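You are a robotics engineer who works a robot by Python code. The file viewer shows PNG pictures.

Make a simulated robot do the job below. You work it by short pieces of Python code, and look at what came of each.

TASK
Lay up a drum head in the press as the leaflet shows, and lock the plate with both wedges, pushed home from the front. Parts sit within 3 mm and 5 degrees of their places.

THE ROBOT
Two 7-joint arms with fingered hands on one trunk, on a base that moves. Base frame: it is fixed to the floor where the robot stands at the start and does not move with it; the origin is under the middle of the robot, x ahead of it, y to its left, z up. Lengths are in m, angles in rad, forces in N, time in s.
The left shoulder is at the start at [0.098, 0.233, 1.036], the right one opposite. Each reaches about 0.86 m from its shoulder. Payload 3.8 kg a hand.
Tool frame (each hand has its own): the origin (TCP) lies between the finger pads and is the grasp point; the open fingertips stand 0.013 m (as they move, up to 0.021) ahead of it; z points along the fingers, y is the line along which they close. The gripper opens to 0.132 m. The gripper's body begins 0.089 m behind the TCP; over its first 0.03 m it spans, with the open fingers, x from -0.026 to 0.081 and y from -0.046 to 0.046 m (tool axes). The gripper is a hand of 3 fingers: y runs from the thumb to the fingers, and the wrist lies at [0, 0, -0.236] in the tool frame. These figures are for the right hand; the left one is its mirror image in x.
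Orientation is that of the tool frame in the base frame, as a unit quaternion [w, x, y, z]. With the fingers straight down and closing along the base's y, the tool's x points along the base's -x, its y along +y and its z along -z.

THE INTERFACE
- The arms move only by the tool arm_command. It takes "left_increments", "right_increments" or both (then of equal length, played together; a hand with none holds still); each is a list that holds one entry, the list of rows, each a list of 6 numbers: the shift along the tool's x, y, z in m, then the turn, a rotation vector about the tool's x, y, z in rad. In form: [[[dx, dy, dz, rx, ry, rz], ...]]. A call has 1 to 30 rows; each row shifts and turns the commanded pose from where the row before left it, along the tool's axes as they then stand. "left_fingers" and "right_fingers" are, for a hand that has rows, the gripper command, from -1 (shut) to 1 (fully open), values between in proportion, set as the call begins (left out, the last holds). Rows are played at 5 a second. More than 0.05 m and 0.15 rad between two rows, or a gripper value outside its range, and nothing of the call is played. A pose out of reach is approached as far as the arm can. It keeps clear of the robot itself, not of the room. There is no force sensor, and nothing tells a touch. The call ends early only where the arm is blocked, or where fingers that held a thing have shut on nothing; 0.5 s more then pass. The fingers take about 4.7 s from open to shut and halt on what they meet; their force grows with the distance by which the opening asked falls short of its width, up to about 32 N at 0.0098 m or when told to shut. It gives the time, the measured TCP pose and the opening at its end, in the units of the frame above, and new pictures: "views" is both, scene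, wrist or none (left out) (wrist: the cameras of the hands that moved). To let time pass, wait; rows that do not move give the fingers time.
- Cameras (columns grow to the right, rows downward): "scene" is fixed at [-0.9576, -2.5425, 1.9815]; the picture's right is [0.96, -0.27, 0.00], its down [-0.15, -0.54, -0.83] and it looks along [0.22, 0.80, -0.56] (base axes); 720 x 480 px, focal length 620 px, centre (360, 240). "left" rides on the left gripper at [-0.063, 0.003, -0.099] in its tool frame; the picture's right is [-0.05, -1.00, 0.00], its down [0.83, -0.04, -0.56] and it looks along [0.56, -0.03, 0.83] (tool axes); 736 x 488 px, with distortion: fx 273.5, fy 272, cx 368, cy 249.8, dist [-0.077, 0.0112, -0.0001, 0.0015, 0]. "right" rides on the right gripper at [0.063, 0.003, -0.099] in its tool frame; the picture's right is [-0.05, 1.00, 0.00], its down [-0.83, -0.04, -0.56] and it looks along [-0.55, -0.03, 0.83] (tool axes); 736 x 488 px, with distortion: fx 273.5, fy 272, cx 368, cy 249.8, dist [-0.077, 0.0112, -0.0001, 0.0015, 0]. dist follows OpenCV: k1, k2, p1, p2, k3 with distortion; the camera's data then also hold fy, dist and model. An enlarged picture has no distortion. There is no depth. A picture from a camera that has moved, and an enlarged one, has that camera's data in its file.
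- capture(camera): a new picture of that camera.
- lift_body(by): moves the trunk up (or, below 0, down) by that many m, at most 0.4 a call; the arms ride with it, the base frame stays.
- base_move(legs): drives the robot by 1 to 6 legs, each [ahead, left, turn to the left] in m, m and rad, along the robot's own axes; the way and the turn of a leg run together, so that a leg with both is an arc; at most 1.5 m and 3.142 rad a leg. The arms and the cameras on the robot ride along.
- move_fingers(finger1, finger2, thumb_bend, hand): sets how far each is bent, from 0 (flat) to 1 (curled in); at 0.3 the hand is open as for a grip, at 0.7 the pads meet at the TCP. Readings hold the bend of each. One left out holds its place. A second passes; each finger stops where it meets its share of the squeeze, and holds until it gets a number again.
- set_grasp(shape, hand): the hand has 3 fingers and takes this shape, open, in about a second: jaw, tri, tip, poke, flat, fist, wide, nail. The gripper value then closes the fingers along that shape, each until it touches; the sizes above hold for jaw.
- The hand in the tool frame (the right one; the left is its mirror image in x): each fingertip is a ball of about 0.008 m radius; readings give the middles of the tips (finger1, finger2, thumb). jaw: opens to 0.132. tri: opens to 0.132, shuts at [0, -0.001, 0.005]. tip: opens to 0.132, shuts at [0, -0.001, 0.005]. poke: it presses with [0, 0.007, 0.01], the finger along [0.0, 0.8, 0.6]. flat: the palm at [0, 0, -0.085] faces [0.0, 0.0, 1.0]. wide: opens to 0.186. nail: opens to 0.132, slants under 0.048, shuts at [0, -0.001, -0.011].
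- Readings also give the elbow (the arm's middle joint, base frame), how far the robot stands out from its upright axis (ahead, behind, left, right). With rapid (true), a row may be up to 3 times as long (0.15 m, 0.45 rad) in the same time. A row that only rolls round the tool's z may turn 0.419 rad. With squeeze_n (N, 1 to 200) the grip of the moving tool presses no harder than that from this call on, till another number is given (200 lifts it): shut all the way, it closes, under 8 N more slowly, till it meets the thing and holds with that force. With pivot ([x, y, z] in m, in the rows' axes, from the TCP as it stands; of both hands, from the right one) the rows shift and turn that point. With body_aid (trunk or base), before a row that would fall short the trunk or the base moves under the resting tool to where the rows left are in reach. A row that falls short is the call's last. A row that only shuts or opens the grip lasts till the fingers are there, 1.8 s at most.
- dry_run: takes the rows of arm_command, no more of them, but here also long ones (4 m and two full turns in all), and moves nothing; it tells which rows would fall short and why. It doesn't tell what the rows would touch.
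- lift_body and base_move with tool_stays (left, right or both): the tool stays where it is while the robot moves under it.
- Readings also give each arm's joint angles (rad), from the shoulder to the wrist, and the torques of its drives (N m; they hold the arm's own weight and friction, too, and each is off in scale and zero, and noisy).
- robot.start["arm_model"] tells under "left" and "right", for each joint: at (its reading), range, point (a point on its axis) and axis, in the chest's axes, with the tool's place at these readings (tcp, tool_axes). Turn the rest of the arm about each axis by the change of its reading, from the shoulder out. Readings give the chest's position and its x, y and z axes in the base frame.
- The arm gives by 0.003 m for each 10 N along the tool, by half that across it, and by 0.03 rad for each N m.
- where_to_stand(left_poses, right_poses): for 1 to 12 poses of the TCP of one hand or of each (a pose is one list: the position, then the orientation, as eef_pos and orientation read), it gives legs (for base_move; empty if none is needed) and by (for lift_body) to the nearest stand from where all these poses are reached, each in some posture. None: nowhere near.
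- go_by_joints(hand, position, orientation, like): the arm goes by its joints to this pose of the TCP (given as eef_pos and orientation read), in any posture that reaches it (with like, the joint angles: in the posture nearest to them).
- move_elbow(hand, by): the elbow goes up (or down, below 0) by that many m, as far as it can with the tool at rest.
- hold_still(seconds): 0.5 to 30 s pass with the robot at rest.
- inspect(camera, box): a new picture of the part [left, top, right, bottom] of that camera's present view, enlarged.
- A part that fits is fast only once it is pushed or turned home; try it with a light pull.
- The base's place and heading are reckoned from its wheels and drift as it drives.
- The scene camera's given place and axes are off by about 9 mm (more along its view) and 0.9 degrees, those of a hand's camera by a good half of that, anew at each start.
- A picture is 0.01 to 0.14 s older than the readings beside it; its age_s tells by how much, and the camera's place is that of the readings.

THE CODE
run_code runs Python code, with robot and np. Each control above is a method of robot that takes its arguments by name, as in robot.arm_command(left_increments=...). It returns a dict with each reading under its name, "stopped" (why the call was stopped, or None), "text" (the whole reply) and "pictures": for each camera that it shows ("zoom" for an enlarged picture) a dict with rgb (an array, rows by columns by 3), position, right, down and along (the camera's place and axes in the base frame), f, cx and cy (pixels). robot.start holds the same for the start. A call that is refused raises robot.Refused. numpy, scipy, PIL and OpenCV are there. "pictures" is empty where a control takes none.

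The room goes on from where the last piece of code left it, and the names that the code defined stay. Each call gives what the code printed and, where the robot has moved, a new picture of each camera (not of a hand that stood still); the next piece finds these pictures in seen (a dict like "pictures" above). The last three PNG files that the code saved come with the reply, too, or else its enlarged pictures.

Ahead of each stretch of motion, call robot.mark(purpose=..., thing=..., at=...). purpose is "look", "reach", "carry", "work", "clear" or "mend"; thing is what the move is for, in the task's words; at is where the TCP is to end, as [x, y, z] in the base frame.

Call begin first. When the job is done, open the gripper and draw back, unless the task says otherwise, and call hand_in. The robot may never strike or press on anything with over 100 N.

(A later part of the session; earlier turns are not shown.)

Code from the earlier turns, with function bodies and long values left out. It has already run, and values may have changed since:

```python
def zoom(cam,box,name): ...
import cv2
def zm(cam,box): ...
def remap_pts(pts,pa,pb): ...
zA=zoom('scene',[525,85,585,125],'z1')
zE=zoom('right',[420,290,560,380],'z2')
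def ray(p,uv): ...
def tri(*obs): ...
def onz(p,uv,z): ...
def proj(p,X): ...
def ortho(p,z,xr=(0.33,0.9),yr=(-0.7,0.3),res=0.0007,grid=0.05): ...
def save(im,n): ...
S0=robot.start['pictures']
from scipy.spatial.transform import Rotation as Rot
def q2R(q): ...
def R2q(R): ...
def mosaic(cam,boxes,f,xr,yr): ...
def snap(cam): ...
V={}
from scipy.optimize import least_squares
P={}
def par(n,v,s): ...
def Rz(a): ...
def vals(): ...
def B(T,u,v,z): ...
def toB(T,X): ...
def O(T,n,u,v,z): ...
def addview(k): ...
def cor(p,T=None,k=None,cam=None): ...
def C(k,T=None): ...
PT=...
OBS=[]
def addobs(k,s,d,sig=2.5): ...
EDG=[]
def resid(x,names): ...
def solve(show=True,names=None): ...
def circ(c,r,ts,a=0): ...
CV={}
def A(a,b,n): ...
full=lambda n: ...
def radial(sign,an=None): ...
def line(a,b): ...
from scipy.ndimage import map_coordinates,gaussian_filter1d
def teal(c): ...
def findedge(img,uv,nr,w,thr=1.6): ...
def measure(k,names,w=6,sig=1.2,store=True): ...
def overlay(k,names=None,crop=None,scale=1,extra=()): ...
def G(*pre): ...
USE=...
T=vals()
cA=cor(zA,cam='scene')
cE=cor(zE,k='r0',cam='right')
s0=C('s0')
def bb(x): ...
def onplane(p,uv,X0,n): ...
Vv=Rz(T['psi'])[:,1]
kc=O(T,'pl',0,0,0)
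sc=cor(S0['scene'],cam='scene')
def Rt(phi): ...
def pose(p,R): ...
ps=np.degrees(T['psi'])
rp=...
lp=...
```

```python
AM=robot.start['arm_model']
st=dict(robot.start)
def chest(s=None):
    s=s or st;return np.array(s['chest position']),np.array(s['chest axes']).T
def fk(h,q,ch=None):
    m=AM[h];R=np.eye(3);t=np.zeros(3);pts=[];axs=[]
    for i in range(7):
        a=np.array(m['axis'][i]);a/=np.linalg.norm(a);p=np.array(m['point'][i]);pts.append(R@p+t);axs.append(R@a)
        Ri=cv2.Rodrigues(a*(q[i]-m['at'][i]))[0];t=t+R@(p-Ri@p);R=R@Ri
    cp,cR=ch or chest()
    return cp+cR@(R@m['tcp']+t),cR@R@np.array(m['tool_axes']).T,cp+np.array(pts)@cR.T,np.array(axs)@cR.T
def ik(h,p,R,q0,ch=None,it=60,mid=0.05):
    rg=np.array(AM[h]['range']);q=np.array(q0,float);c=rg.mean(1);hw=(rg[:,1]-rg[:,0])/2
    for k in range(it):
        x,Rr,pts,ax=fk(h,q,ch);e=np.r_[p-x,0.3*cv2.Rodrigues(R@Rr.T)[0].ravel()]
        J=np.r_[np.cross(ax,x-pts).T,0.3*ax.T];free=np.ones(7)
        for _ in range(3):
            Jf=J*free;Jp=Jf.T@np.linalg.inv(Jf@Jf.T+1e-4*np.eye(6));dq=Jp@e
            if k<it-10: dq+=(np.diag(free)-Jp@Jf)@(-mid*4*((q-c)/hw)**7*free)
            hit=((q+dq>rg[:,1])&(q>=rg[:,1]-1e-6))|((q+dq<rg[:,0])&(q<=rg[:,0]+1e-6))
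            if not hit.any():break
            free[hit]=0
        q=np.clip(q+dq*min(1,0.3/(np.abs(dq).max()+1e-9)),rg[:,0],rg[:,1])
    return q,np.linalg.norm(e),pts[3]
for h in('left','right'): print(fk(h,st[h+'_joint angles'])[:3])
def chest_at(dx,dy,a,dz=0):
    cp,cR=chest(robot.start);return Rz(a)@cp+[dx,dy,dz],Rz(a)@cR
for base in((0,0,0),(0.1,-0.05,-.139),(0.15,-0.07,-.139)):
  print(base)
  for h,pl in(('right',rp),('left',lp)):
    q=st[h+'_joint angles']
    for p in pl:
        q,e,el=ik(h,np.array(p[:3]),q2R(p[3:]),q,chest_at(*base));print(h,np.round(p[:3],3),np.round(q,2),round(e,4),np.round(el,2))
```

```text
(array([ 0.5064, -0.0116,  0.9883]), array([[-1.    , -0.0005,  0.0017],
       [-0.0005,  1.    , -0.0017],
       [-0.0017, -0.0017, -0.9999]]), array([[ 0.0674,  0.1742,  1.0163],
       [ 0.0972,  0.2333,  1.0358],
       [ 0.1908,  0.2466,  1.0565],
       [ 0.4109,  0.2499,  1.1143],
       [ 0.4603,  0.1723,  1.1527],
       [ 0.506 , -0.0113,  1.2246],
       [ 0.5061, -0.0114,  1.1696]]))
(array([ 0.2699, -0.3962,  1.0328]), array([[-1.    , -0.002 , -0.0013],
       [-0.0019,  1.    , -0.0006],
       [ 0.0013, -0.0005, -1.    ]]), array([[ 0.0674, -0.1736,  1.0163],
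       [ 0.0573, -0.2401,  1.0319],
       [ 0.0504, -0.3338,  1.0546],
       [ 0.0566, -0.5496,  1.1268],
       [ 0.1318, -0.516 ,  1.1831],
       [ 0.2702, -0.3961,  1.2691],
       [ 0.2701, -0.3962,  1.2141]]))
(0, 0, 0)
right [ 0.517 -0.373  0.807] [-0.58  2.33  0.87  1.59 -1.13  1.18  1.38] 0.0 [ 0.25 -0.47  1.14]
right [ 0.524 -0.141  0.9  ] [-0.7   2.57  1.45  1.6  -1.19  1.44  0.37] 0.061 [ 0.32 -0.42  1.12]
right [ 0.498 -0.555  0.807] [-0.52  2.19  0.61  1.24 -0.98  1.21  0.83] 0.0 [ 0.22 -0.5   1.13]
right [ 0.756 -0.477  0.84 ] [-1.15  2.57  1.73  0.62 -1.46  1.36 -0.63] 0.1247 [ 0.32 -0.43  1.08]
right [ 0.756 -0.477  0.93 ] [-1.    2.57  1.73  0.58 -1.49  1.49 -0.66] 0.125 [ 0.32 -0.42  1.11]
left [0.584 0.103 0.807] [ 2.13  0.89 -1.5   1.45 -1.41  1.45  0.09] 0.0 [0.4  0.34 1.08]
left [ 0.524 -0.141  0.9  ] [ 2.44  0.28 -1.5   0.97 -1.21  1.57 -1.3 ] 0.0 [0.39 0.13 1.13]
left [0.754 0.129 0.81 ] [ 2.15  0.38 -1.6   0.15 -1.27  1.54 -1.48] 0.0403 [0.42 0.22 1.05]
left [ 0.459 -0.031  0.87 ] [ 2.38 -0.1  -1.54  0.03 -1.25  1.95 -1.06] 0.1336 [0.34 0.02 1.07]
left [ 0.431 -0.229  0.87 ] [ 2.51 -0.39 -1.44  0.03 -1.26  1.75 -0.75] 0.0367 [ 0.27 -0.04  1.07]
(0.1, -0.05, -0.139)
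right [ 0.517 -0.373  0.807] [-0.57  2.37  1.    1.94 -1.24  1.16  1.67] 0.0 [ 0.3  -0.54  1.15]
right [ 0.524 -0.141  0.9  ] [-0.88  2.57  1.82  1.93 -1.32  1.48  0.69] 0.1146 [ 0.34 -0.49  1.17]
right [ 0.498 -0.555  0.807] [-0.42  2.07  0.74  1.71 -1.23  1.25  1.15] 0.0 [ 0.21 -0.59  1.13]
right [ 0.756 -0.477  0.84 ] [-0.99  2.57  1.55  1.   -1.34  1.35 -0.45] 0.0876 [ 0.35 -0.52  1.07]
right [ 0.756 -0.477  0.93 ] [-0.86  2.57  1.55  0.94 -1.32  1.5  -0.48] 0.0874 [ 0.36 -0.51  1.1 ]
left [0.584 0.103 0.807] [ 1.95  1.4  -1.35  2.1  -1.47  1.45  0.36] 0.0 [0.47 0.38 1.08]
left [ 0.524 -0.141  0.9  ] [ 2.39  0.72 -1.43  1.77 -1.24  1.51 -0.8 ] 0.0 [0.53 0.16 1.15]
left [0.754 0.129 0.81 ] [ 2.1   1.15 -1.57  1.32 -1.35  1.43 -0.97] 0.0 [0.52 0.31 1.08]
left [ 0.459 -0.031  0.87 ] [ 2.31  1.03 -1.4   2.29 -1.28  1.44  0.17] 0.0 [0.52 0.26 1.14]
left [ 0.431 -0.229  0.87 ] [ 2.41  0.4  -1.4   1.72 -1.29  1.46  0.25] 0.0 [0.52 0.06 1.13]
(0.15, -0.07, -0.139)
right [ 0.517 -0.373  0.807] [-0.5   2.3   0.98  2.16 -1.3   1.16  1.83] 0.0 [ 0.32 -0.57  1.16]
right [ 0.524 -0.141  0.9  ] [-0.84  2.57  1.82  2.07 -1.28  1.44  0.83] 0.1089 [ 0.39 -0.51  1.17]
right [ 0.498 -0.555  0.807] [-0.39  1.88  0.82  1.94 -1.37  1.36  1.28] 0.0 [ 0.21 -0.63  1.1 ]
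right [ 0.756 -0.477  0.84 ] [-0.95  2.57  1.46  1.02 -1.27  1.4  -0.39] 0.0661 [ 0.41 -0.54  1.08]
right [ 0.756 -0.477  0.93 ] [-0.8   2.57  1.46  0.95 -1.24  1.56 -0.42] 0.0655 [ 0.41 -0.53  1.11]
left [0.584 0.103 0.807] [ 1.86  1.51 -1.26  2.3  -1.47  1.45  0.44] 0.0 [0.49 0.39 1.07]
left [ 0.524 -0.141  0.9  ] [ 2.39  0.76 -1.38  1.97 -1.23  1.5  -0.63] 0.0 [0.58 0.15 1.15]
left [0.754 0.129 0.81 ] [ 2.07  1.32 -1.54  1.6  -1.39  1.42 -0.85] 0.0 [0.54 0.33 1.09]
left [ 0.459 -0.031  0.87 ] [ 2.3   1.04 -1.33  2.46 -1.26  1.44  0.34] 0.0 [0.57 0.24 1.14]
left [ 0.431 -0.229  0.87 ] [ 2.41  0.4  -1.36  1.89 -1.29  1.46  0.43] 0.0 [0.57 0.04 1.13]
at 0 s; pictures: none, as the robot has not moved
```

```python
rng=np.random.default_rng(0)
def allik(h,p,R,ch=None,n=25):
    rg=np.array(AM[h]['range']);out=[]
    for i in range(n):
        q,e,el=ik(h,np.array(p),R,rng.uniform(rg[:,0],rg[:,1]),ch,it=80)
        if e<1e-3 and not any(np.abs(q-o[0]).max()<0.5 for o in out): out.append((q,el))
    return out
for q,el in allik('right',B(T,0,0,.9),Rt(ps+135),chest_at(.12,-.07,-.139),40): print(np.round(q,2),np.round(el,2))
print()
for q,el in allik('right',O(T,'dark',0,0,.92),Rt(ps+45),chest_at(.12,-.07,-.139),40): print(np.round(q,2),np.round(el,2))
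print()
for q,el in allik('right',O(T,'pl',0,0,.84),Rt(ps+135),chest_at(.12,-.07,-.139),40): print(np.round(q,2),np.round(el,2))
for nm,kw in (('r',dict(right_poses=rp)),('l',dict(left_poses=lp)),('l3',dict(left_poses=lp[:3])),('both',dict(left_poses=lp[:2],right_poses=rp))):
    r=robot.where_to_stand(**kw);print(nm,r['legs'],r['by'])
```

```text
[ 2.39  0.87 -1.44  1.96 -1.22  1.48  0.81] [ 0.46 -0.43  1.15]
[ 2.31  0.86 -1.33  1.96  1.88 -1.56 -2.31] [ 0.47 -0.44  1.13]

[ 2.28  1.55 -1.41  2.11 -1.21  1.61  1.84] [ 0.32 -0.59  1.14]
[ 2.27  1.55 -1.39  2.11  1.93 -1.61 -1.3 ] [ 0.32 -0.59  1.13]
[-0.34  2.31  1.12  1.95  2.07 -1.44 -1.44] [ 0.29 -0.56  1.18]
[ 2.64 -0.4   1.85  2.1  -1.88 -1.68  2.76] [ 0.41 -0.1   1.11]
[-0.23  2.34  0.98  1.96 -1.03  1.4   1.68] [ 0.28 -0.56  1.19]

[ 2.22  0.24  1.82  0.78  1.53  1.63 -1.33] [ 0.51 -0.31  1.06]
[ 2.19  0.24  1.74  0.78 -1.53 -1.66  1.81] [ 0.51 -0.31  1.05]
[ 2.13  0.98 -1.57  0.78 -1.32  1.54 -0.53] [ 0.46 -0.48  1.08]
[ 2.01  0.96 -1.25  0.78  1.58 -1.65  2.63] [ 0.46 -0.49  1.05]
r [[0.075, -0.225, 0.0], [0.0, 0.0, 0.524]] 0.0
l [[0.075, 0.0, 0.0], [0.0, 0.0, -0.524]] 0.0
l3 [[0.075, 0.0, 0.0], [0.0, 0.0, -0.524]] 0.0
both [[0.075, -0.15, 0.0], [0.0, 0.0, 0.262]] 0.0
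at 0 s; pictures: scene
```

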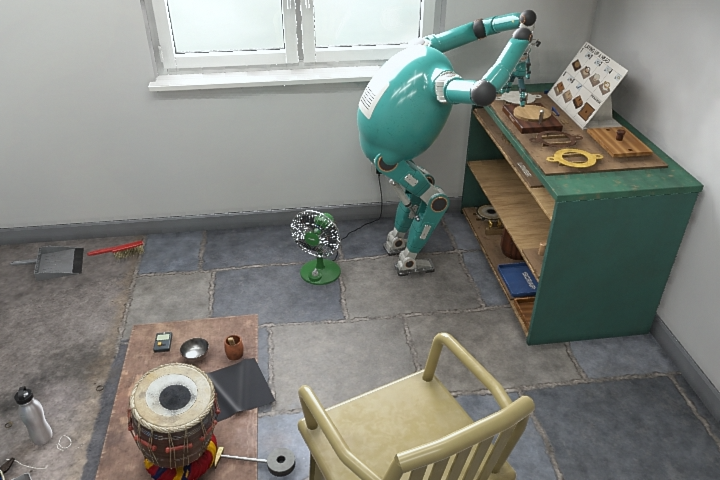

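```python
def upd(r,show=True):
    st.update(r)
    if show:
        print('stopped:',r['stopped'],'clock',r.get('clock'))
        for h in('left','right'):
            R=q2R(st[h+'_orientation']);print(h,'B',bb(st[h+'_eef_pos']),'yaw-ps %.2f'%(np.degrees(np.arctan2(-R[0,1],R[1,1])-P['psi'][0])),'z',np.round(Rz(-P['psi'][0])@R[:,2],4),'w',st[h+'_width'],st[h+'_bend'],'q',st[h+'_joint angles'])
        print('base',st['robot x, y, heading'],'chest',st['chest position'])
    return r
robot.mark(purpose='reach',thing='dark ring',at=[0.345,-0.51,1.033])
r=upd(robot.base_move(legs=[[0.135,-0.069,-0.139]]))
print(r['text'])
```

```text
stopped: stopped in leg 1: the robot was blocked; the commanded pose is now the measured one clock 7.2
left B [0.1012 0.0039 0.9875] yaw-ps 0.38 z [ 0.002   0.0001 -1.    ] w 0.132 [0.3, 0.3, 0.3] q [2.271, 0.639, -1.033, 1.401, -1.405, 1.932, -0.244]
right B [-0.1322 -0.3832  1.0316] yaw-ps 0.38 z [-0.002  -0.0001 -1.    ] w 0.1318 [0.3, 0.3, 0.3] q [-0.955, 1.646, 2.18, 2.122, -0.935, 2.011, 2.283]
base [0.1223, -0.0746, -0.132] chest [0.1752, -0.0802, 1.0261]
clock: 7.2
left_eef_pos: [0.6248, -0.1516, 0.9875]
left_orientation: [0.001, 0.066, 0.998, 0.0]
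left_width: 0.132
left_shape: jaw
left_bend: [0.3, 0.3, 0.3]
left_fingertips: [[-0.0122, 0.0741, 0.0046], [0.012, 0.0743, 0.0055], [-0.0003, -0.0741, 0.0035]]
left_joint angles: [2.271, 0.639, -1.033, 1.401, -1.405, 1.932, -0.244]
left_joint torques: [17.23, 3.94, 5.22, -0.68, 0.12, 0.04, 0.1]
left_elbow: [0.5641, 0.1193, 1.1143]
right_eef_pos: [0.3401, -0.5027, 1.0316]
right_orientation: [-0.001, 0.066, 0.998, 0.0]
right_width: 0.1318
right_shape: jaw
right_bend: [0.3, 0.3, 0.3]
right_fingertips: [[0.0118, 0.0737, 0.005], [-0.0123, 0.0739, 0.0051], [0.0004, -0.0742, 0.0034]]
right_joint angles: [-0.955, 1.646, 2.18, 2.122, -0.935, 2.011, 2.283]
right_joint torques: [0.68, -0.3, 6.26, -2.39, 0.1, 0.04, 0.01]
right_elbow: [0.1048, -0.6251, 1.1288]
trunk travel left (down, up): [-0.327, 0.155]
robot x, y, heading: [0.1223, -0.0746, -0.132]
stands out: [0.594, 0.283, 0.319, 0.625]
chest position: [0.1752, -0.0802, 1.0261]
chest axes: [[0.8509, -0.1141, -0.5128], [0.1331, 0.9911, 0.0003], [0.5083, -0.0685, 0.8585]]
stopped in leg 1: the robot was blocked; the commanded pose is now the measured one
at 7 s; pictures: scene, right, left
```

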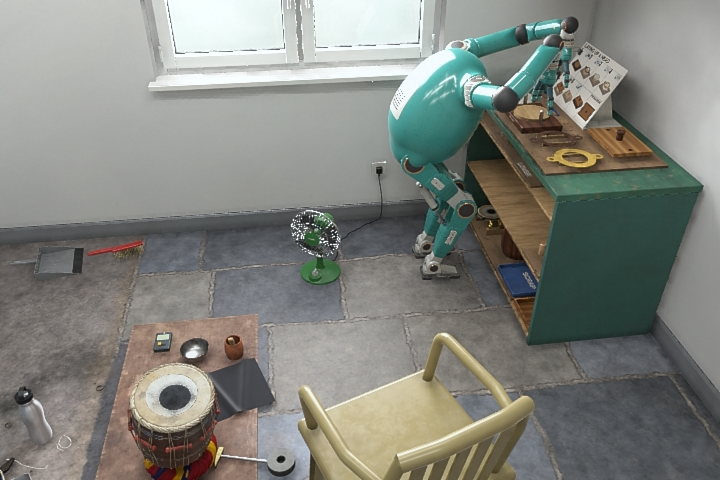

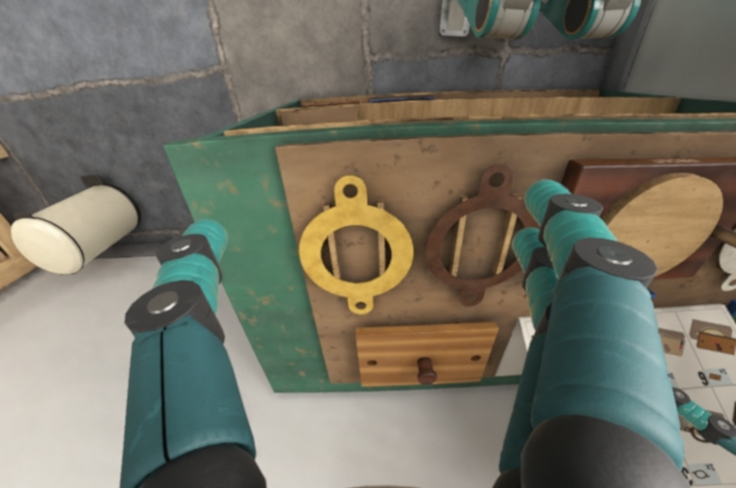

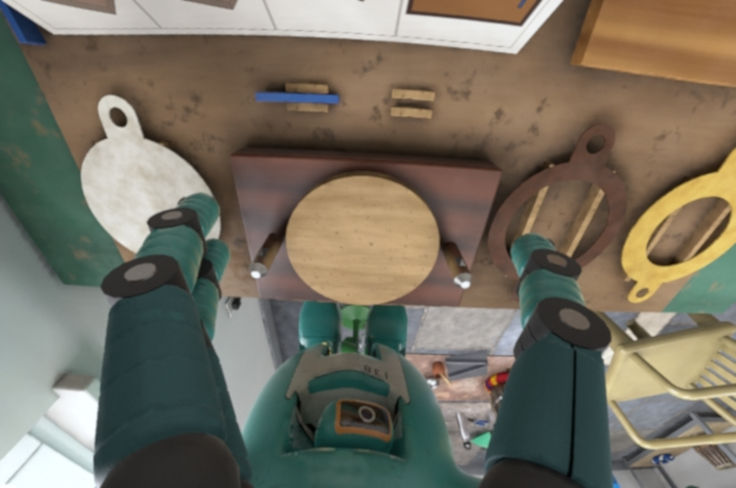

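```python
for n,s in(('odo_x',.01),('odo_y',.01),('odo_a',.02)): par(n,0,s)
_cor=cor
def cor(p,T=None,k=None,cam=None):
    T=T or vals();q=_cor(p,T,k,cam)
    if k in('r0','l0'):
        R=Rz(T['odo_a']);c=np.array([.5,-.14,0]);q['position']=R@(q['position']-c)+c+[T['odo_x'],T['odo_y'],0]
        for a in('right','down','along'): q[a]=R@q[a]
    return q
def take(k,cam):
    V[k]=snap(cam);V[k]['st']={a:b for a,b in st.items() if a!='pictures'};addview(k)
take('r1','right');take('l1','left')
USE['r1']=G('dark','yel','pl_','mat_f','mat_r','pad');USE['l1']=G('skin','pad','top','cone','press','mat_f','mat_l','dark','yel','pl_f')
save(overlay('r1',USE['r1'],(780,400,2600,1400),.8),'o1');save(overlay('l1',USE['l1'],(0,0,2624,1100),.6),'o2')
```

```text
at 7 s; pictures: o1.png, o2.png
```

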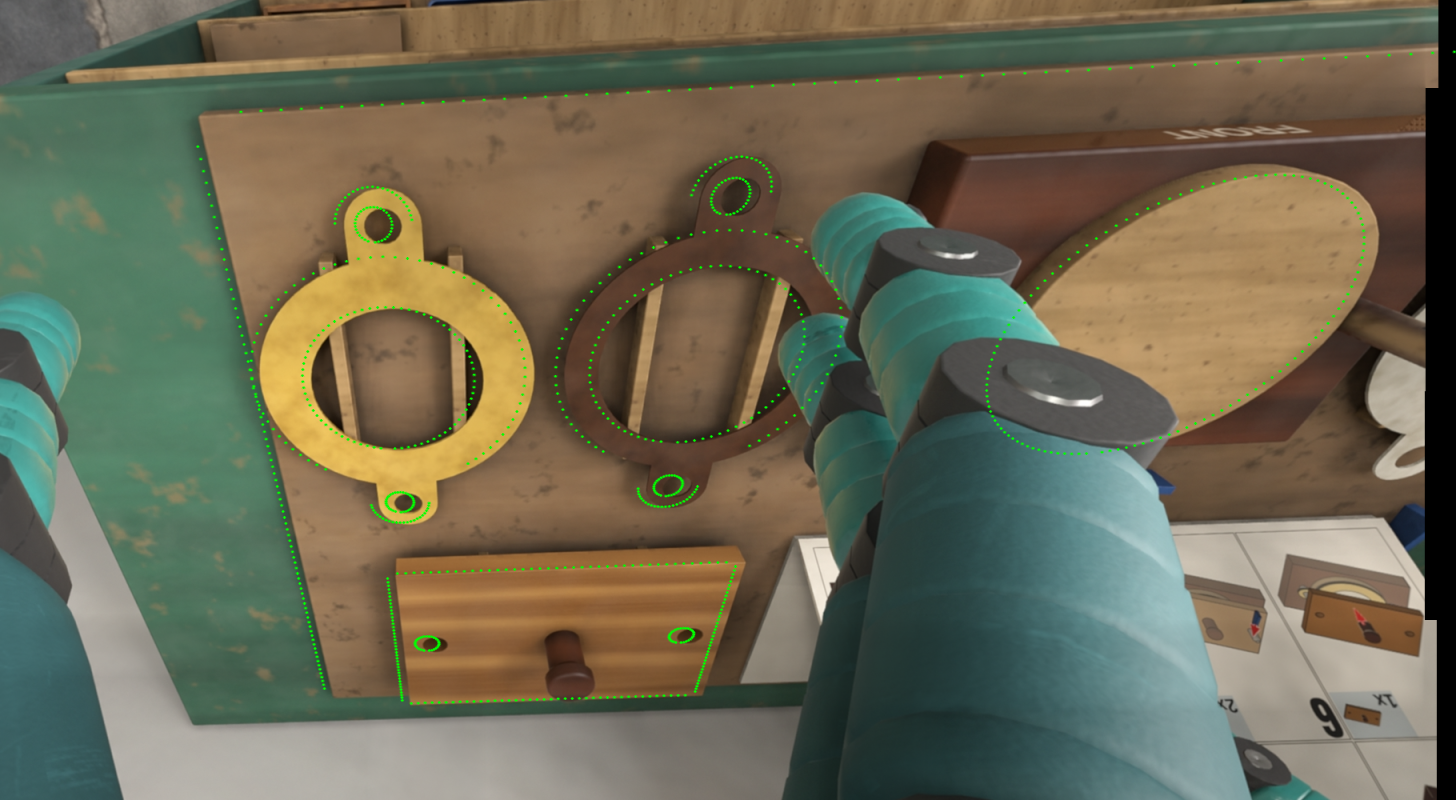

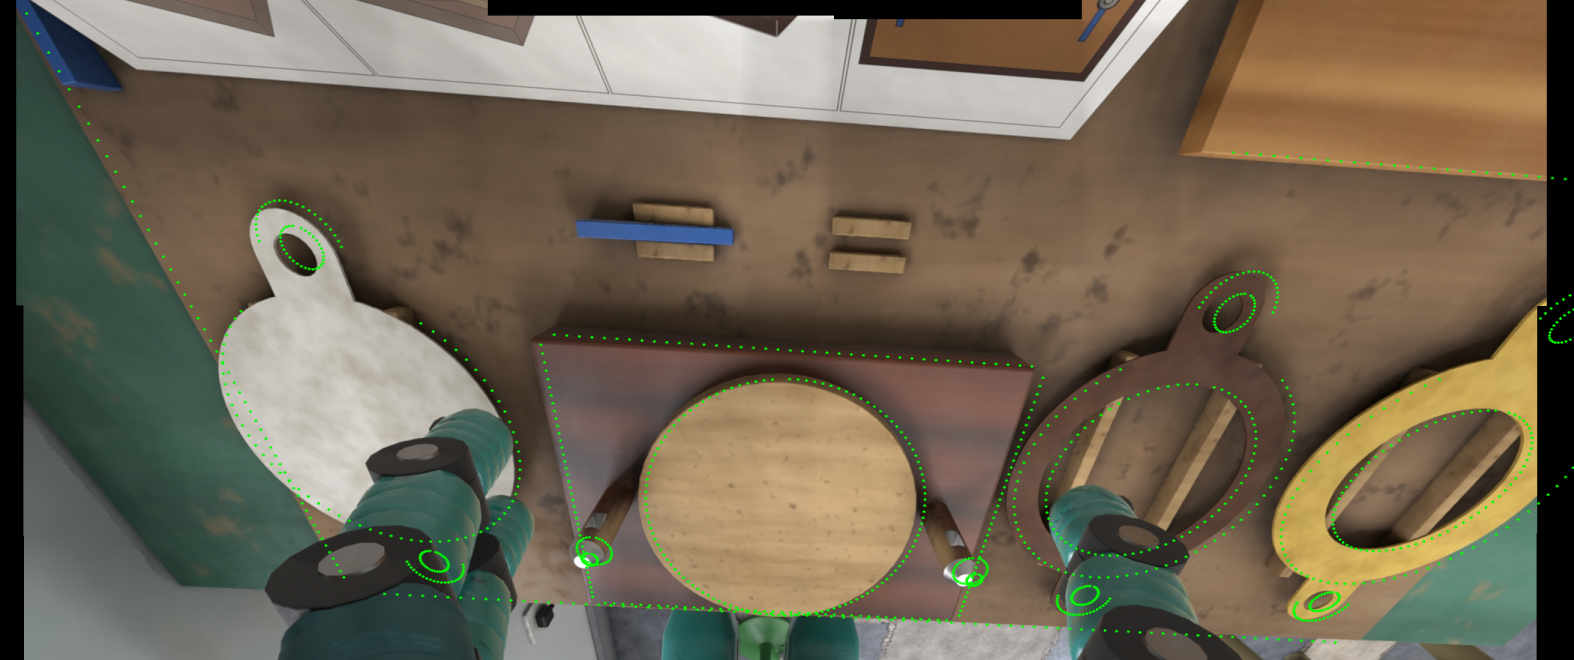

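```python
addobs('l1',.6,dict(sf=(295,254),df=(1226,315),yn=(1318,603),postL=(584,559),postR=(963,580),ptbl=(533,342),ptbr=(1034,369)),5)
addobs('r1',.8,{k:np.array(v)+np.array([780,400])*.8 for k,v in dict(yn=(383,225),yf=(408,503),dn=(740,195),plR=(434,644),plL=(690,635)).items()},5)
solve(False)
for w in(8,4):
    for k in ('r1','l1'): measure(k,USE[k],w)
    solve(w==4)
save(overlay('r1',USE['r1'],(780,400,2600,1400),.8),'o1');save(overlay('l1',USE['l1'],(0,0,2624,1100),.6),'o2')
zW2=zoom('left',[0,0,105,70],'o3')
```

```text
cost 141.25464476887245 1723
scene_t0 -0.0066±8.4; scene_r0 -0.0080±0.5; scene_t1 -0.0032±5.1; scene_r1 -0.0028±2.5; scene_t2 0.0212±15.6; scene_r2 -0.0016±1.8; left_t0 -0.0009±2.9; left_r0 0.0064±1.0; left_t1 -0.0004±2.9; left_r1 -0.0026±1.8; left_t2 -0.0011±3.0; left_r2 -0.0072±2.6; right_t0 -0.0017±2.7; right_r0 0.0016±1.2; right_t1 -0.0001±2.7; right_r1 0.0028±1.9; right_t2 0.0003±2.9; right_r2 0.0031±2.6; px 0.5234±2.8; py -0.1361±2.8; psi -0.1350±3.0; zmat 0.7912±3.2; zpress 0.8208±3.2; zpad 0.8351±3.1; zpost 0.8866±3.0; h 0.1004±0.6; pa 0.0946±0.6; pb 0.1341±0.8; rpad 0.0840±0.5; zring 0.8068±3.2; R 0.0824±0.5; rhole 0.0096±0.1; rlug 0.0201±0.1; dark_ri 0.0620±0.4; yel_ri 0.0519±0.3; rtop 0.0040±0.1; rpost 0.0090±0.1; hcone 0.0070±0.1; th 0.0020±1.0; dark_x 0.5172±2.6; dark_y -0.3682±2.5; dark_a -0.1346±3.2; yel_x 0.4988±2.6; yel_y -0.5500±2.7; yel_a -0.1349±3.1; skin_x 0.5820±3.1; skin_y 0.1090±3.7; skin_a -0.1348±3.2; pl_x 0.7566±3.2; pl_y -0.4715±2.7; pl_a -0.1348±3.2; zpl 0.8191±3.2; pla 0.0856±0.6; plb 0.1255±0.7; plr 0.0096±0.1; mu0 -0.1249±0.8; mu1 0.3975±2.4; mv0 -0.5010±2.9; mv1 0.3404±2.0; mat_a -0.0001±0.6; odo_x -0.0009±0.9; odo_y 0.0053±0.9; odo_a 0.0059±1.0
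at 7 s; pictures: o1.png, o2.png, o3.png
```

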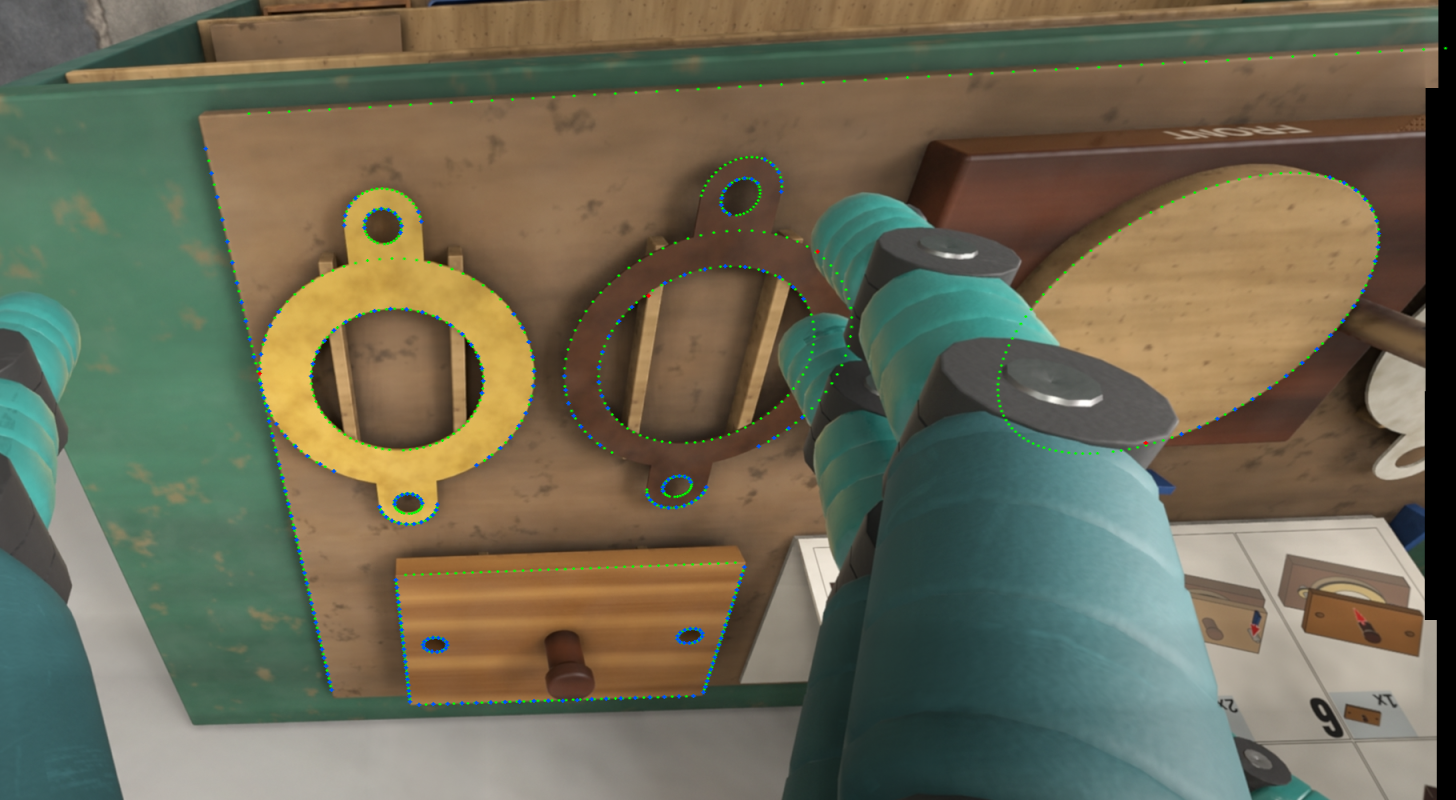

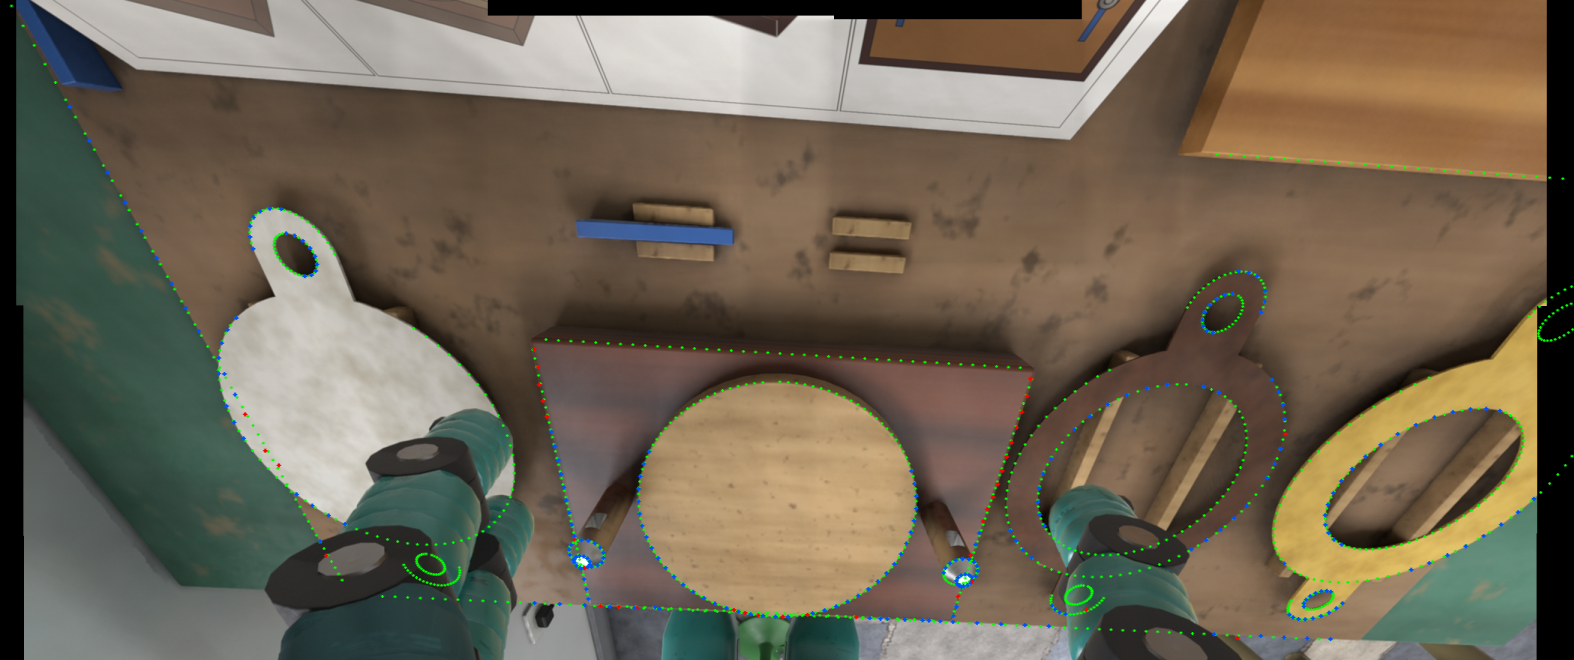

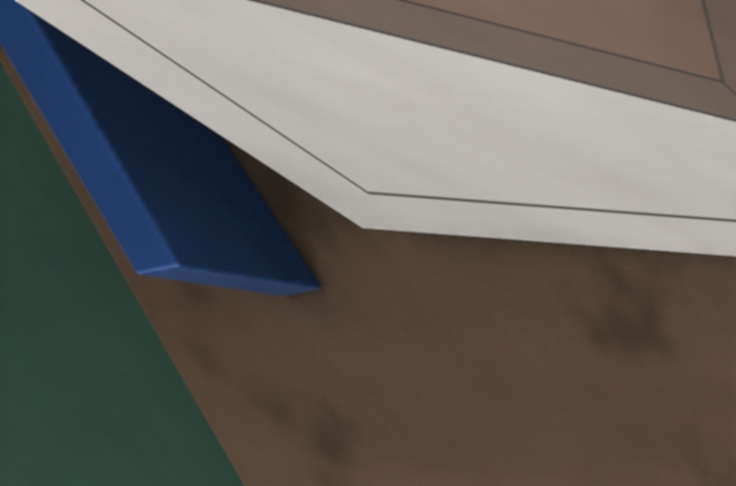

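```python
from scipy.spatial.transform import Slerp
from scipy.ndimage import gaussian_filter1d as gf
def cur(h): return np.array(st[h+'_eef_pos']),q2R(st[h+'_orientation'])
def Rb(phi,tilt=0):
    return Rz(P['psi'][0])@Rt(phi)@Rot.from_rotvec([0,np.radians(tilt),0]).as_matrix()
def Bp(u,v,z): return B(vals(),u,v,z)
def plan(start,wps,step=0.035,rstep=0.13,n=None,smooth=0.07):
    W=[start]+list(wps);ps_=np.array([w[0] for w in W]);Rs=Rot.from_matrix([w[1] for w in W])
    d=[max(np.linalg.norm(ps_[i+1]-ps_[i])/(W[i+1][2] if len(W[i+1])>2 else step),(Rs[i+1]*Rs[i].inv()).magnitude()/rstep,1e-3) for i in range(len(W)-1)]
    s=np.r_[0,np.cumsum(d)];L=s[-1];N=max(n or 0,int(np.ceil(L))+(2 if L>1.5 else 1))
    tt=np.linspace(0,L,401);Pp=np.array([np.interp(tt,s,ps_[:,i]) for i in range(3)]).T;Q=Slerp(s,Rs)(np.clip(tt,0,L)).as_quat()
    for i in range(1,len(Q)):
        if Q[i]@Q[i-1]<0:Q[i]*=-1
    def sm(a):
        e=np.r_[2*a[0]-a[:0:-1],a,2*a[-1]-a[-2::-1]];return gf(e,min(smooth*400,0.7/L*400),axis=0)[400:801]
    if len(W)>2 and smooth: Pp=sm(Pp);Q=sm(Q)
    w=np.minimum(np.minimum(np.arange(N)+1,N-np.arange(N)),2.6);c=np.cumsum(w)/w.sum()*L
    return [(np.array([np.interp(x,tt,Pp[:,i]) for i in range(3)]),Rot.from_quat([np.interp(x,tt,Q[:,i]) for i in range(4)]).as_matrix()) for x in c]
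def torows(start,path):
    rows=[];p,R=start[:2]
    for p2,R2 in path:
        rows.append([float(x) for x in np.r_[R.T@(p2-p),Rot.from_matrix(R.T@R2).as_rotvec()]]);p,R=p2,R2
    return rows
AIM={}
def mv(left=None,right=None,dry=False,step=0.035,n=None,**kw):
    W={h:w for h,w in(('left',left),('right',right)) if w is not None}
    N=max(len(plan(cur(h),w,step,n=n)) for h,w in W.items())
    a={h+'_increments':[torows(cur(h),plan(cur(h),w,step,n=N))] for h,w in W.items()}
    if dry: print(N,robot.dry_run(**a)['text']);return
    r=upd(robot.arm_command(**a,**kw))
    for h,w in W.items():
        p,R=cur(h);AIM[h]=w[-1][:2];Rz_=Rz(-P['psi'][0]);print(h,N,'rows; err mm',np.round(Rz_@(p-w[-1][0])*1000,1),'mrad',np.round(Rz_@Rot.from_matrix(R@w[-1][1].T).as_rotvec()*1000,1))
    return r
def mark(purpose,thing,p): robot.mark(purpose=purpose,thing=thing,at=[round(float(x),4) for x in p])
T=vals()
pr=O(T,'dark',0,0,.94);q,e,el=ik('right',pr,Rb(45),[2.28,1.55,-1.41,2.11,-1.21,1.61,1.84]);print(q,e,el)
pl=O(T,'skin',0,0,.93)
mv(left=[(pl,Rb(45))],dry=True)
mark('reach','skin',pl)
mv(left=[(pl,Rb(45))])
mark('reach','dark ring',pr)
try:
    upd(robot.go_by_joints(hand='right',position=pr.tolist(),orientation=R2q(Rb(45)),like=q.tolist()))
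    upd(robot.set_grasp(shape='wide',hand='right'));print(st['right_fingertips'])
except robot.Refused as ex: print('refused',ex)
```

```text
[ 2.3387  1.5493 -1.4038  2.1058 -1.1612  1.6449  1.8694] 0.0 [ 0.3228 -0.5929  1.1425]
10 every row is in reach
left fingertips at the last pose, as now bent (base frame): [[0.547, 0.175, 0.925], [0.528, 0.16, 0.925], [0.627, 0.049, 0.926]]
stopped: stopped in row 9 (left hand): the arm was blocked; the commanded pose is now the measured one clock 9.4
left B [0.0419 0.189  0.9424] yaw-ps 34.45 z [-0.003  -0.0033 -1.    ] w 0.132 [0.3, 0.3, 0.3] q [2.197, 1.33, -1.192, 2.018, -1.204, 1.717, 0.26]
right B [-0.1327 -0.3883  1.0323] yaw-ps 0.05 z [-0.0001  0.002  -1.    ] w 0.1318 [0.3, 0.3, 0.3] q [-0.955, 1.646, 2.182, 2.121, -0.934, 2.012, 2.285]
base [0.1225, -0.0745, -0.134] chest [0.175, -0.081, 1.0257]
left 10 rows; err mm [ 16.8 -61.8  12.4] mrad [  -3.6    2.7 -184.2]
stopped: None clock 16.9
left B [0.0419 0.189  0.9428] yaw-ps 34.45 z [-0.003  -0.0033 -1.    ] w 0.132 [0.3, 0.3, 0.3] q [2.194, 1.328, -1.187, 2.018, -1.206, 1.721, 0.258]
right B [ 0.0252 -0.2318  0.9408] yaw-ps 45.04 z [-0.0018  0.0036 -1.    ] w 0.1318 [0.3, 0.3, 0.3] q [2.283, 1.541, -1.332, 2.098, -1.166, 1.67, 1.876]
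base [0.1225, -0.0744, -0.134] chest [0.1746, -0.081, 1.0257]
stopped: None clock 17.8
left B [0.0419 0.189  0.9428] yaw-ps 34.45 z [-0.003  -0.0033 -1.    ] w 0.132 [0.3, 0.3, 0.3] q [2.194, 1.328, -1.187, 2.018, -1.206, 1.721, 0.258]
right B [ 0.0248 -0.2294  0.9391] yaw-ps 45.04 z [-0.0018  0.0036 -1.    ] w 0.1855 [0.02, 0.02, 0.0] q [2.281, 1.539, -1.332, 2.1, -1.166, 1.669, 1.878]
base [0.1225, -0.0744, -0.134] chest [0.1746, -0.081, 1.0257]
[[0.0117, 0.1013, -0.0118], [-0.0118, 0.102, -0.0115], [-0.0007, -0.1005, -0.0157]]
at 18 s; pictures: scene, right, left
```

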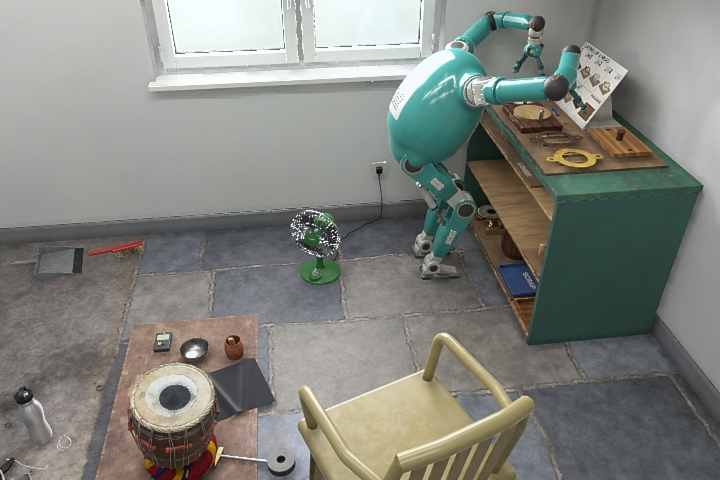

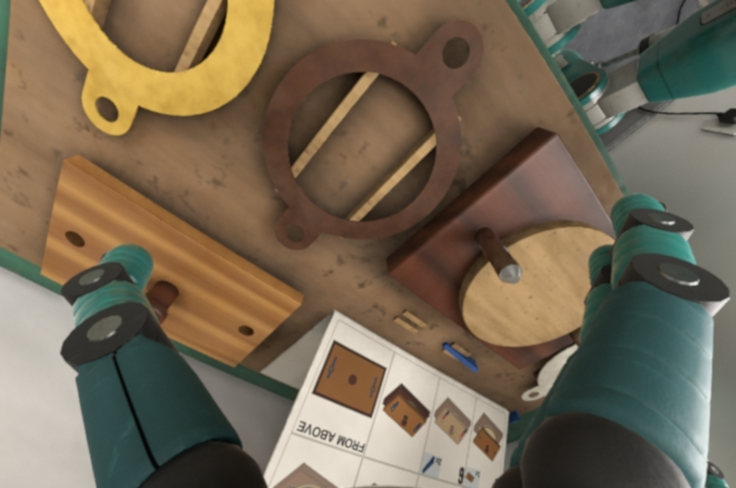

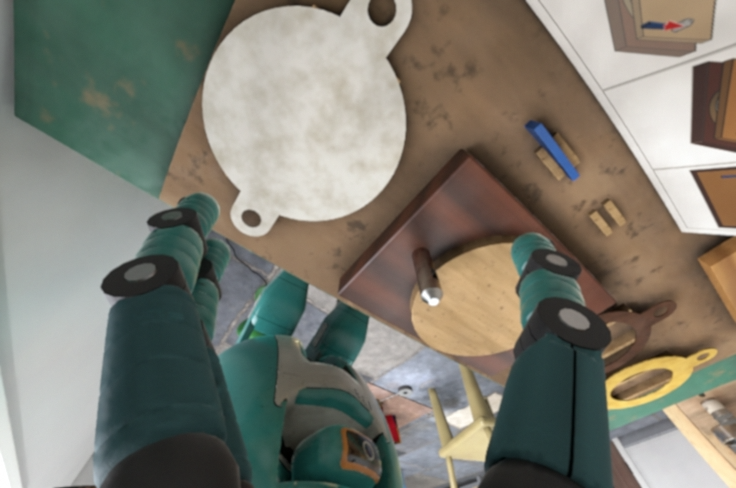

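```python
print('elbow',st['left_elbow'],bb(st['left_elbow']),st['left_joint torques'])
sc=cor(S0['scene'],cam='scene')
print('wall floor line',[bb(onz(sc,uv,0)) for uv in((0,245),(200,230),(370,217),(455,211))])
l0=C('l0');print([bb(onz(l0,np.array(uv)/.6,0)) for uv in((597,500),(603,730))],'bench left',[bb(onz(l0,np.array(uv)/.6,.783)) for uv in((186,364),(20,10))])
q,e,el=ik('left',pl,Rb(45),st['left_joint angles'],mid=0);print(q,bb(el))
zoom('scene',[450,0,630,120],'o3')
take('r2','right');take('l2','left')
USE['r2']=G('dark','yel','pl_h','pl_b','mat_f','pad','topR','coneR');USE['l2']=G('skin','pad','topL','coneL','press_f','mat_f','mat_l','dark_hf','dark_lf','yel')
for w in(16,8,4):
    for k in ('r2','l2'): measure(k,USE[k],w)
    solve(w==4)
save(overlay('r2',USE['r2'],None,.55),'o1');save(overlay('l2',USE['l2'],None,.55),'o2')
```

```text
elbow [0.5046, 0.3303, 1.1215] [-0.0814  0.4597  1.1215] [11.58, 4.83, 6.1, -1.37, 0.15, 0.05, 0.11]
wall floor line [array([-2.7537,  0.4915,  0.    ]), array([-1.6657,  0.4968,  0.    ]), array([-0.6772,  0.5043,  0.    ]), array([-0.1603,  0.5027,  0.    ])]
[array([-0.7225,  0.4985,  0.    ]), array([-1.7387,  0.4899,  0.    ])] bench left [array([-0.1333,  0.4874,  0.783 ]), array([0.0259, 0.4872, 0.783 ])]
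[ 2.1367  1.5384 -1.1891  2.1128 -1.2028  1.6927  0.3162] [-0.1325  0.5005  1.1196]
cost 187.49103090899564 2210
scene_t0 -0.0065±7.1; scene_r0 -0.0078±0.5; scene_t1 -0.0094±3.7; scene_r1 0.0007±2.2; scene_t2 0.0410±9.7; scene_r2 0.0010±1.6; left_t0 0.0007±1.3; left_r0 0.0067±0.8; left_t1 -0.0051±2.0; left_r1 -0.0042±1.6; left_t2 -0.0039±2.6; left_r2 -0.0044±2.3; right_t0 0.0004±1.2; right_r0 0.0016±0.9; right_t1 0.0051±1.8; right_r1 0.0015±1.7; right_t2 0.0038±2.4; right_r2 0.0053±2.3; px 0.5300±1.1; py -0.1381±0.9; psi -0.1397±2.7; zmat 0.7928±3.0; zpress 0.8222±2.9; zpad 0.8366±2.9; zpost 0.8879±2.9; h 0.0997±0.3; pa 0.0941±0.3; pb 0.1334±0.5; rpad 0.0835±0.3; zring 0.8085±2.9; R 0.0818±0.3; rhole 0.0096±0.0; rlug 0.0200±0.1; dark_ri 0.0617±0.2; yel_ri 0.0516±0.2; rtop 0.0040±0.0; rpost 0.0090±0.1; hcone 0.0070±0.1; th 0.0020±1.0; dark_x 0.5228±1.2; dark_y -0.3688±1.1; dark_a -0.1395±2.8; yel_x 0.5036±1.4; yel_y -0.5495±1.5; yel_a -0.1397±2.8; skin_x 0.5894±1.4; skin_y 0.1053±1.5; skin_a -0.1397±2.7; pl_x 0.7601±2.0; pl_y -0.4726±1.7; pl_a -0.1392±2.8; zpl 0.8208±2.9; pla 0.0851±0.4; plb 0.1248±0.4; plr 0.0096±0.1; mu0 -0.1244±0.5; mu1 0.3951±1.5; mv0 -0.4982±1.7; mv1 0.3386±1.2; mat_a 0.0000±0.5; odo_x 0.0004±0.6; odo_y 0.0038±0.6; odo_a 0.0041±0.9
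at 18 s; pictures: o3.png, o1.png, o2.png
```

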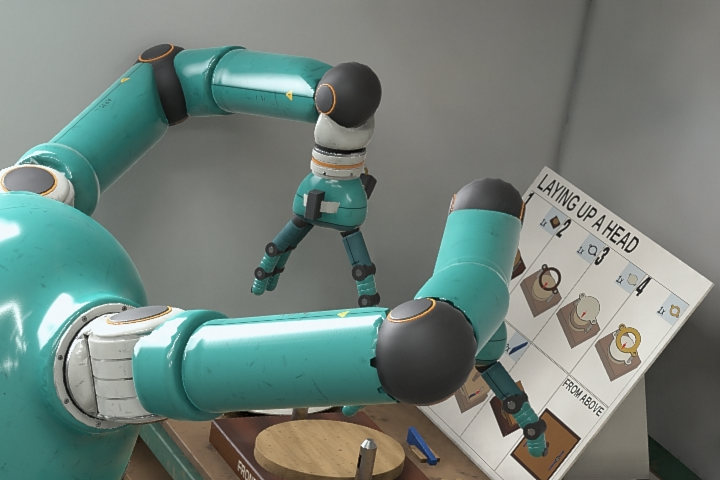

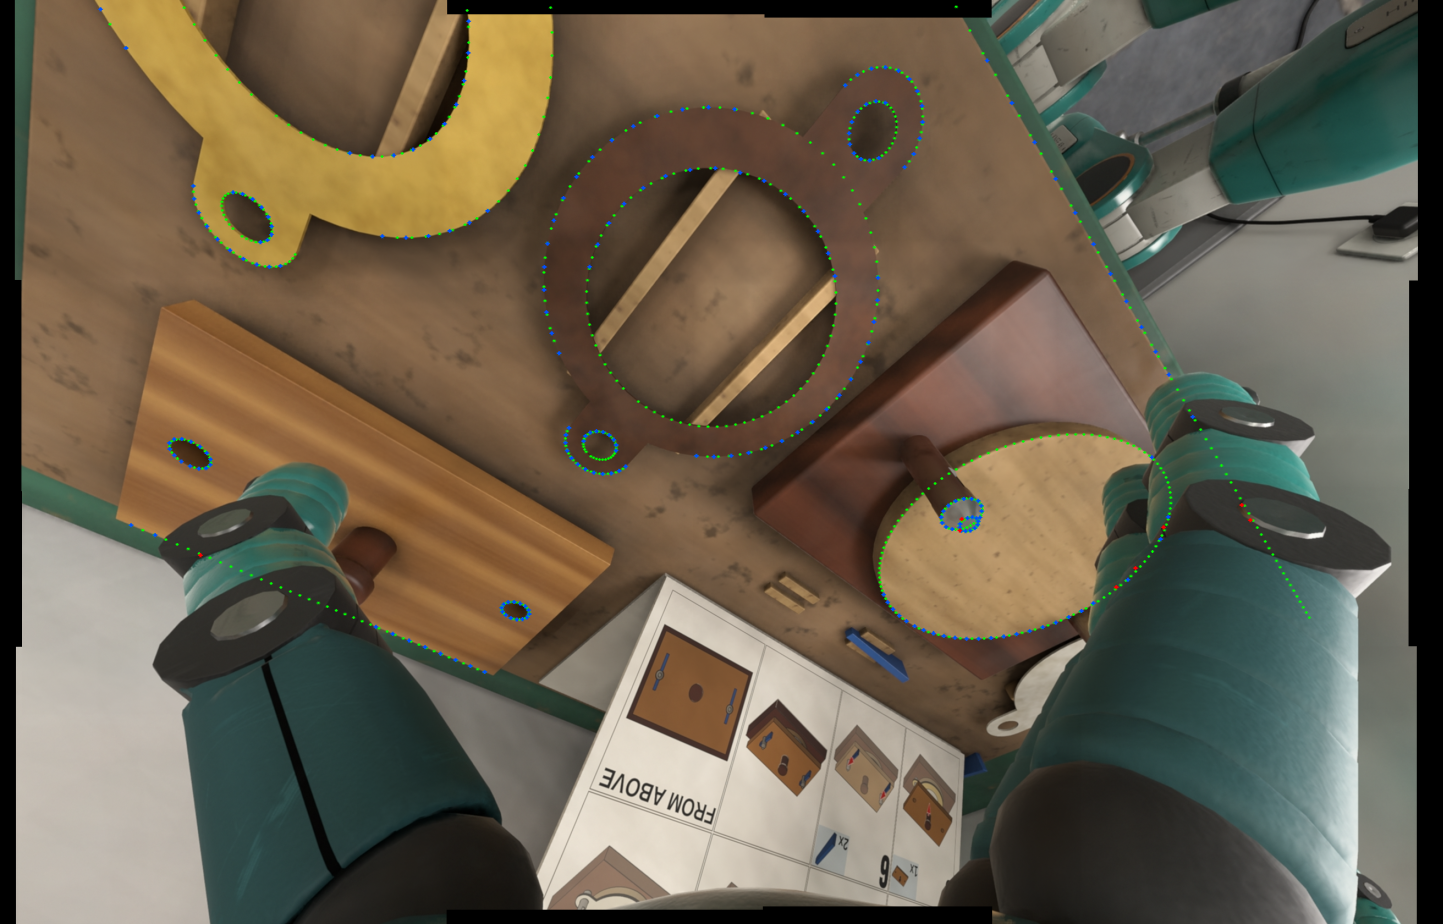

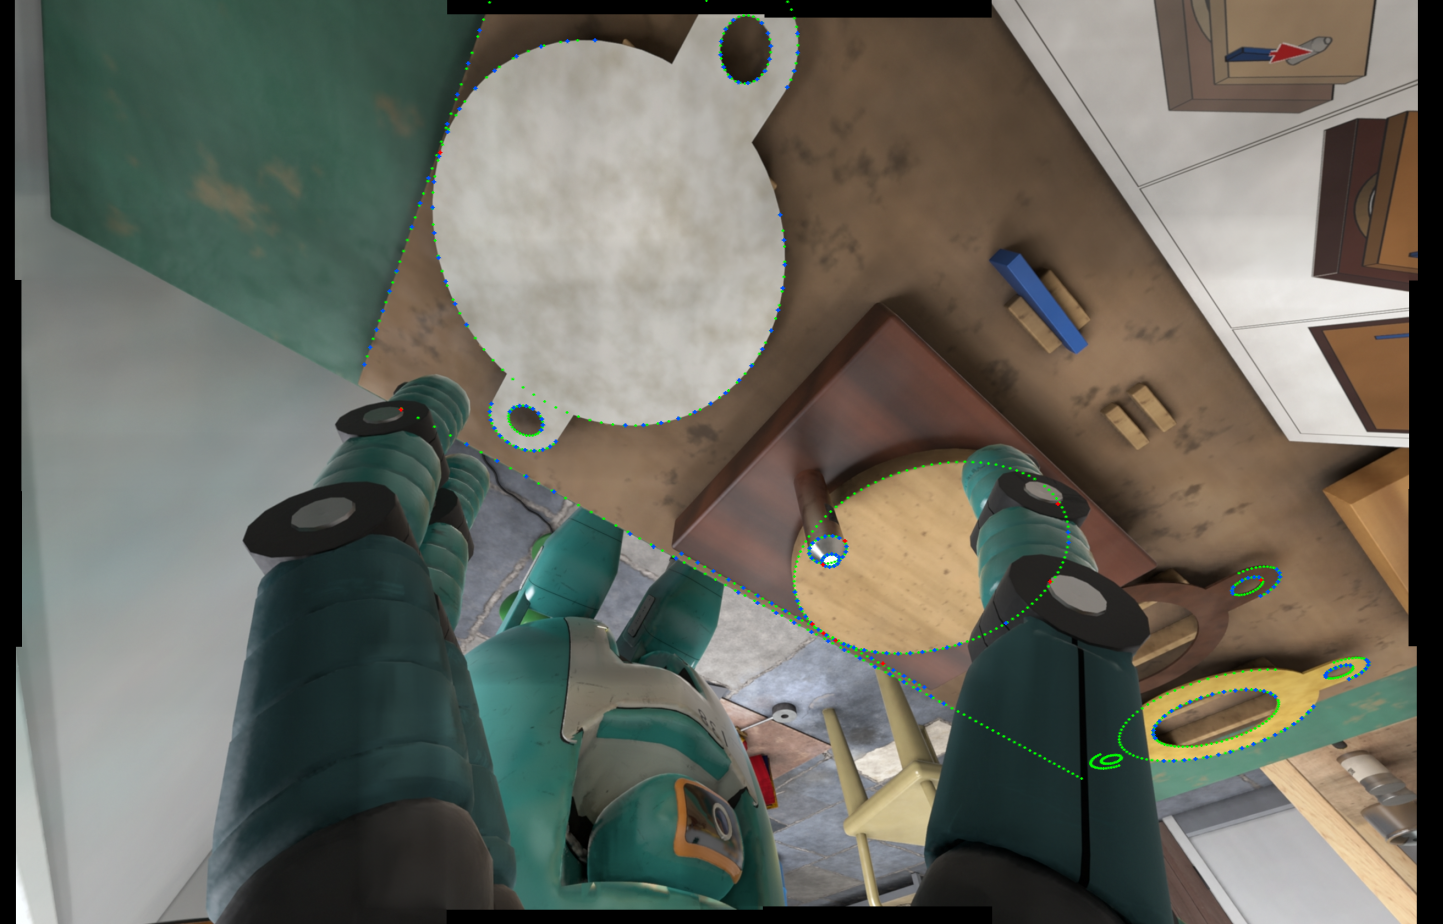

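```python
def tipview(k):
    v=V[k];h=v['cam'];s=v['st'];p=np.array(s[h+'_eef_pos']);R=q2R(s[h+'_orientation'])
    w=dict(v);w['position']=R.T@(v['position']-p)
    for a in('right','down','along'): w[a]=R.T@v[a]
    V['t'+k]=w;print(k,w['position'],w['along'],w['right'])
    names=[]
    for i,c in enumerate(s[h+'_fingertips']):
        nm=f'tip{k}{i}'
        for j in range(3): par(f't{k}_{i}{j}',0,0.0003)
        def fn(T,ts,c=np.array(c),i=i):
            c=c+[T[f't{k}_{i}{j}'] for j in range(3)]
            o=C('t'+k,T)['position'];n=c-o;d=np.linalg.norm(n);n/=d;r=T['rtip%d'%(i==2)]
            a=np.array([0,0,1.]);a=a-(a@n)*n;a/=np.linalg.norm(a);b=np.cross(n,a)
            return c-r*r/d*n+r*np.sqrt(1-r*r/d/d)*(np.outer(np.cos(ts),a)+np.outer(np.sin(ts),b))
        CV[nm]=(fn,A(-70,70,15),None);names.append(nm)
    USE['t'+k]=names
par('rtip0',.008,.002);par('rtip1',.008,.002)
for k in('r1','r2','l2'): tipview(k)
def tipcrop(k): 
    ims=[]
    for nm in USE[k]:
        c=proj(C(k),CV[nm][0](vals(),full(8))).mean(0);ims.append(overlay(k,[nm],(int(c[0])-130,int(c[1])-110,int(c[0])+130,int(c[1])+110),1.8))
    return np.hstack(ims)
save(np.vstack([tipcrop(k) for k in('tr1','tr2','tl2')]),'o1')
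```

```text
r1 [ 0.0629  0.0039 -0.1007] [-0.556  -0.0296  0.8307] [-0.0536  0.9986 -0.0003]
r2 [ 0.0624  0.002  -0.1008] [-0.553  -0.0305  0.8327] [-0.0542  0.9986  0.0007]
l2 [-0.0611  0.0031 -0.0991] [ 0.5536 -0.029   0.8322] [-0.0499 -0.9987 -0.0017]
at 18 s; pictures: o1.png
```

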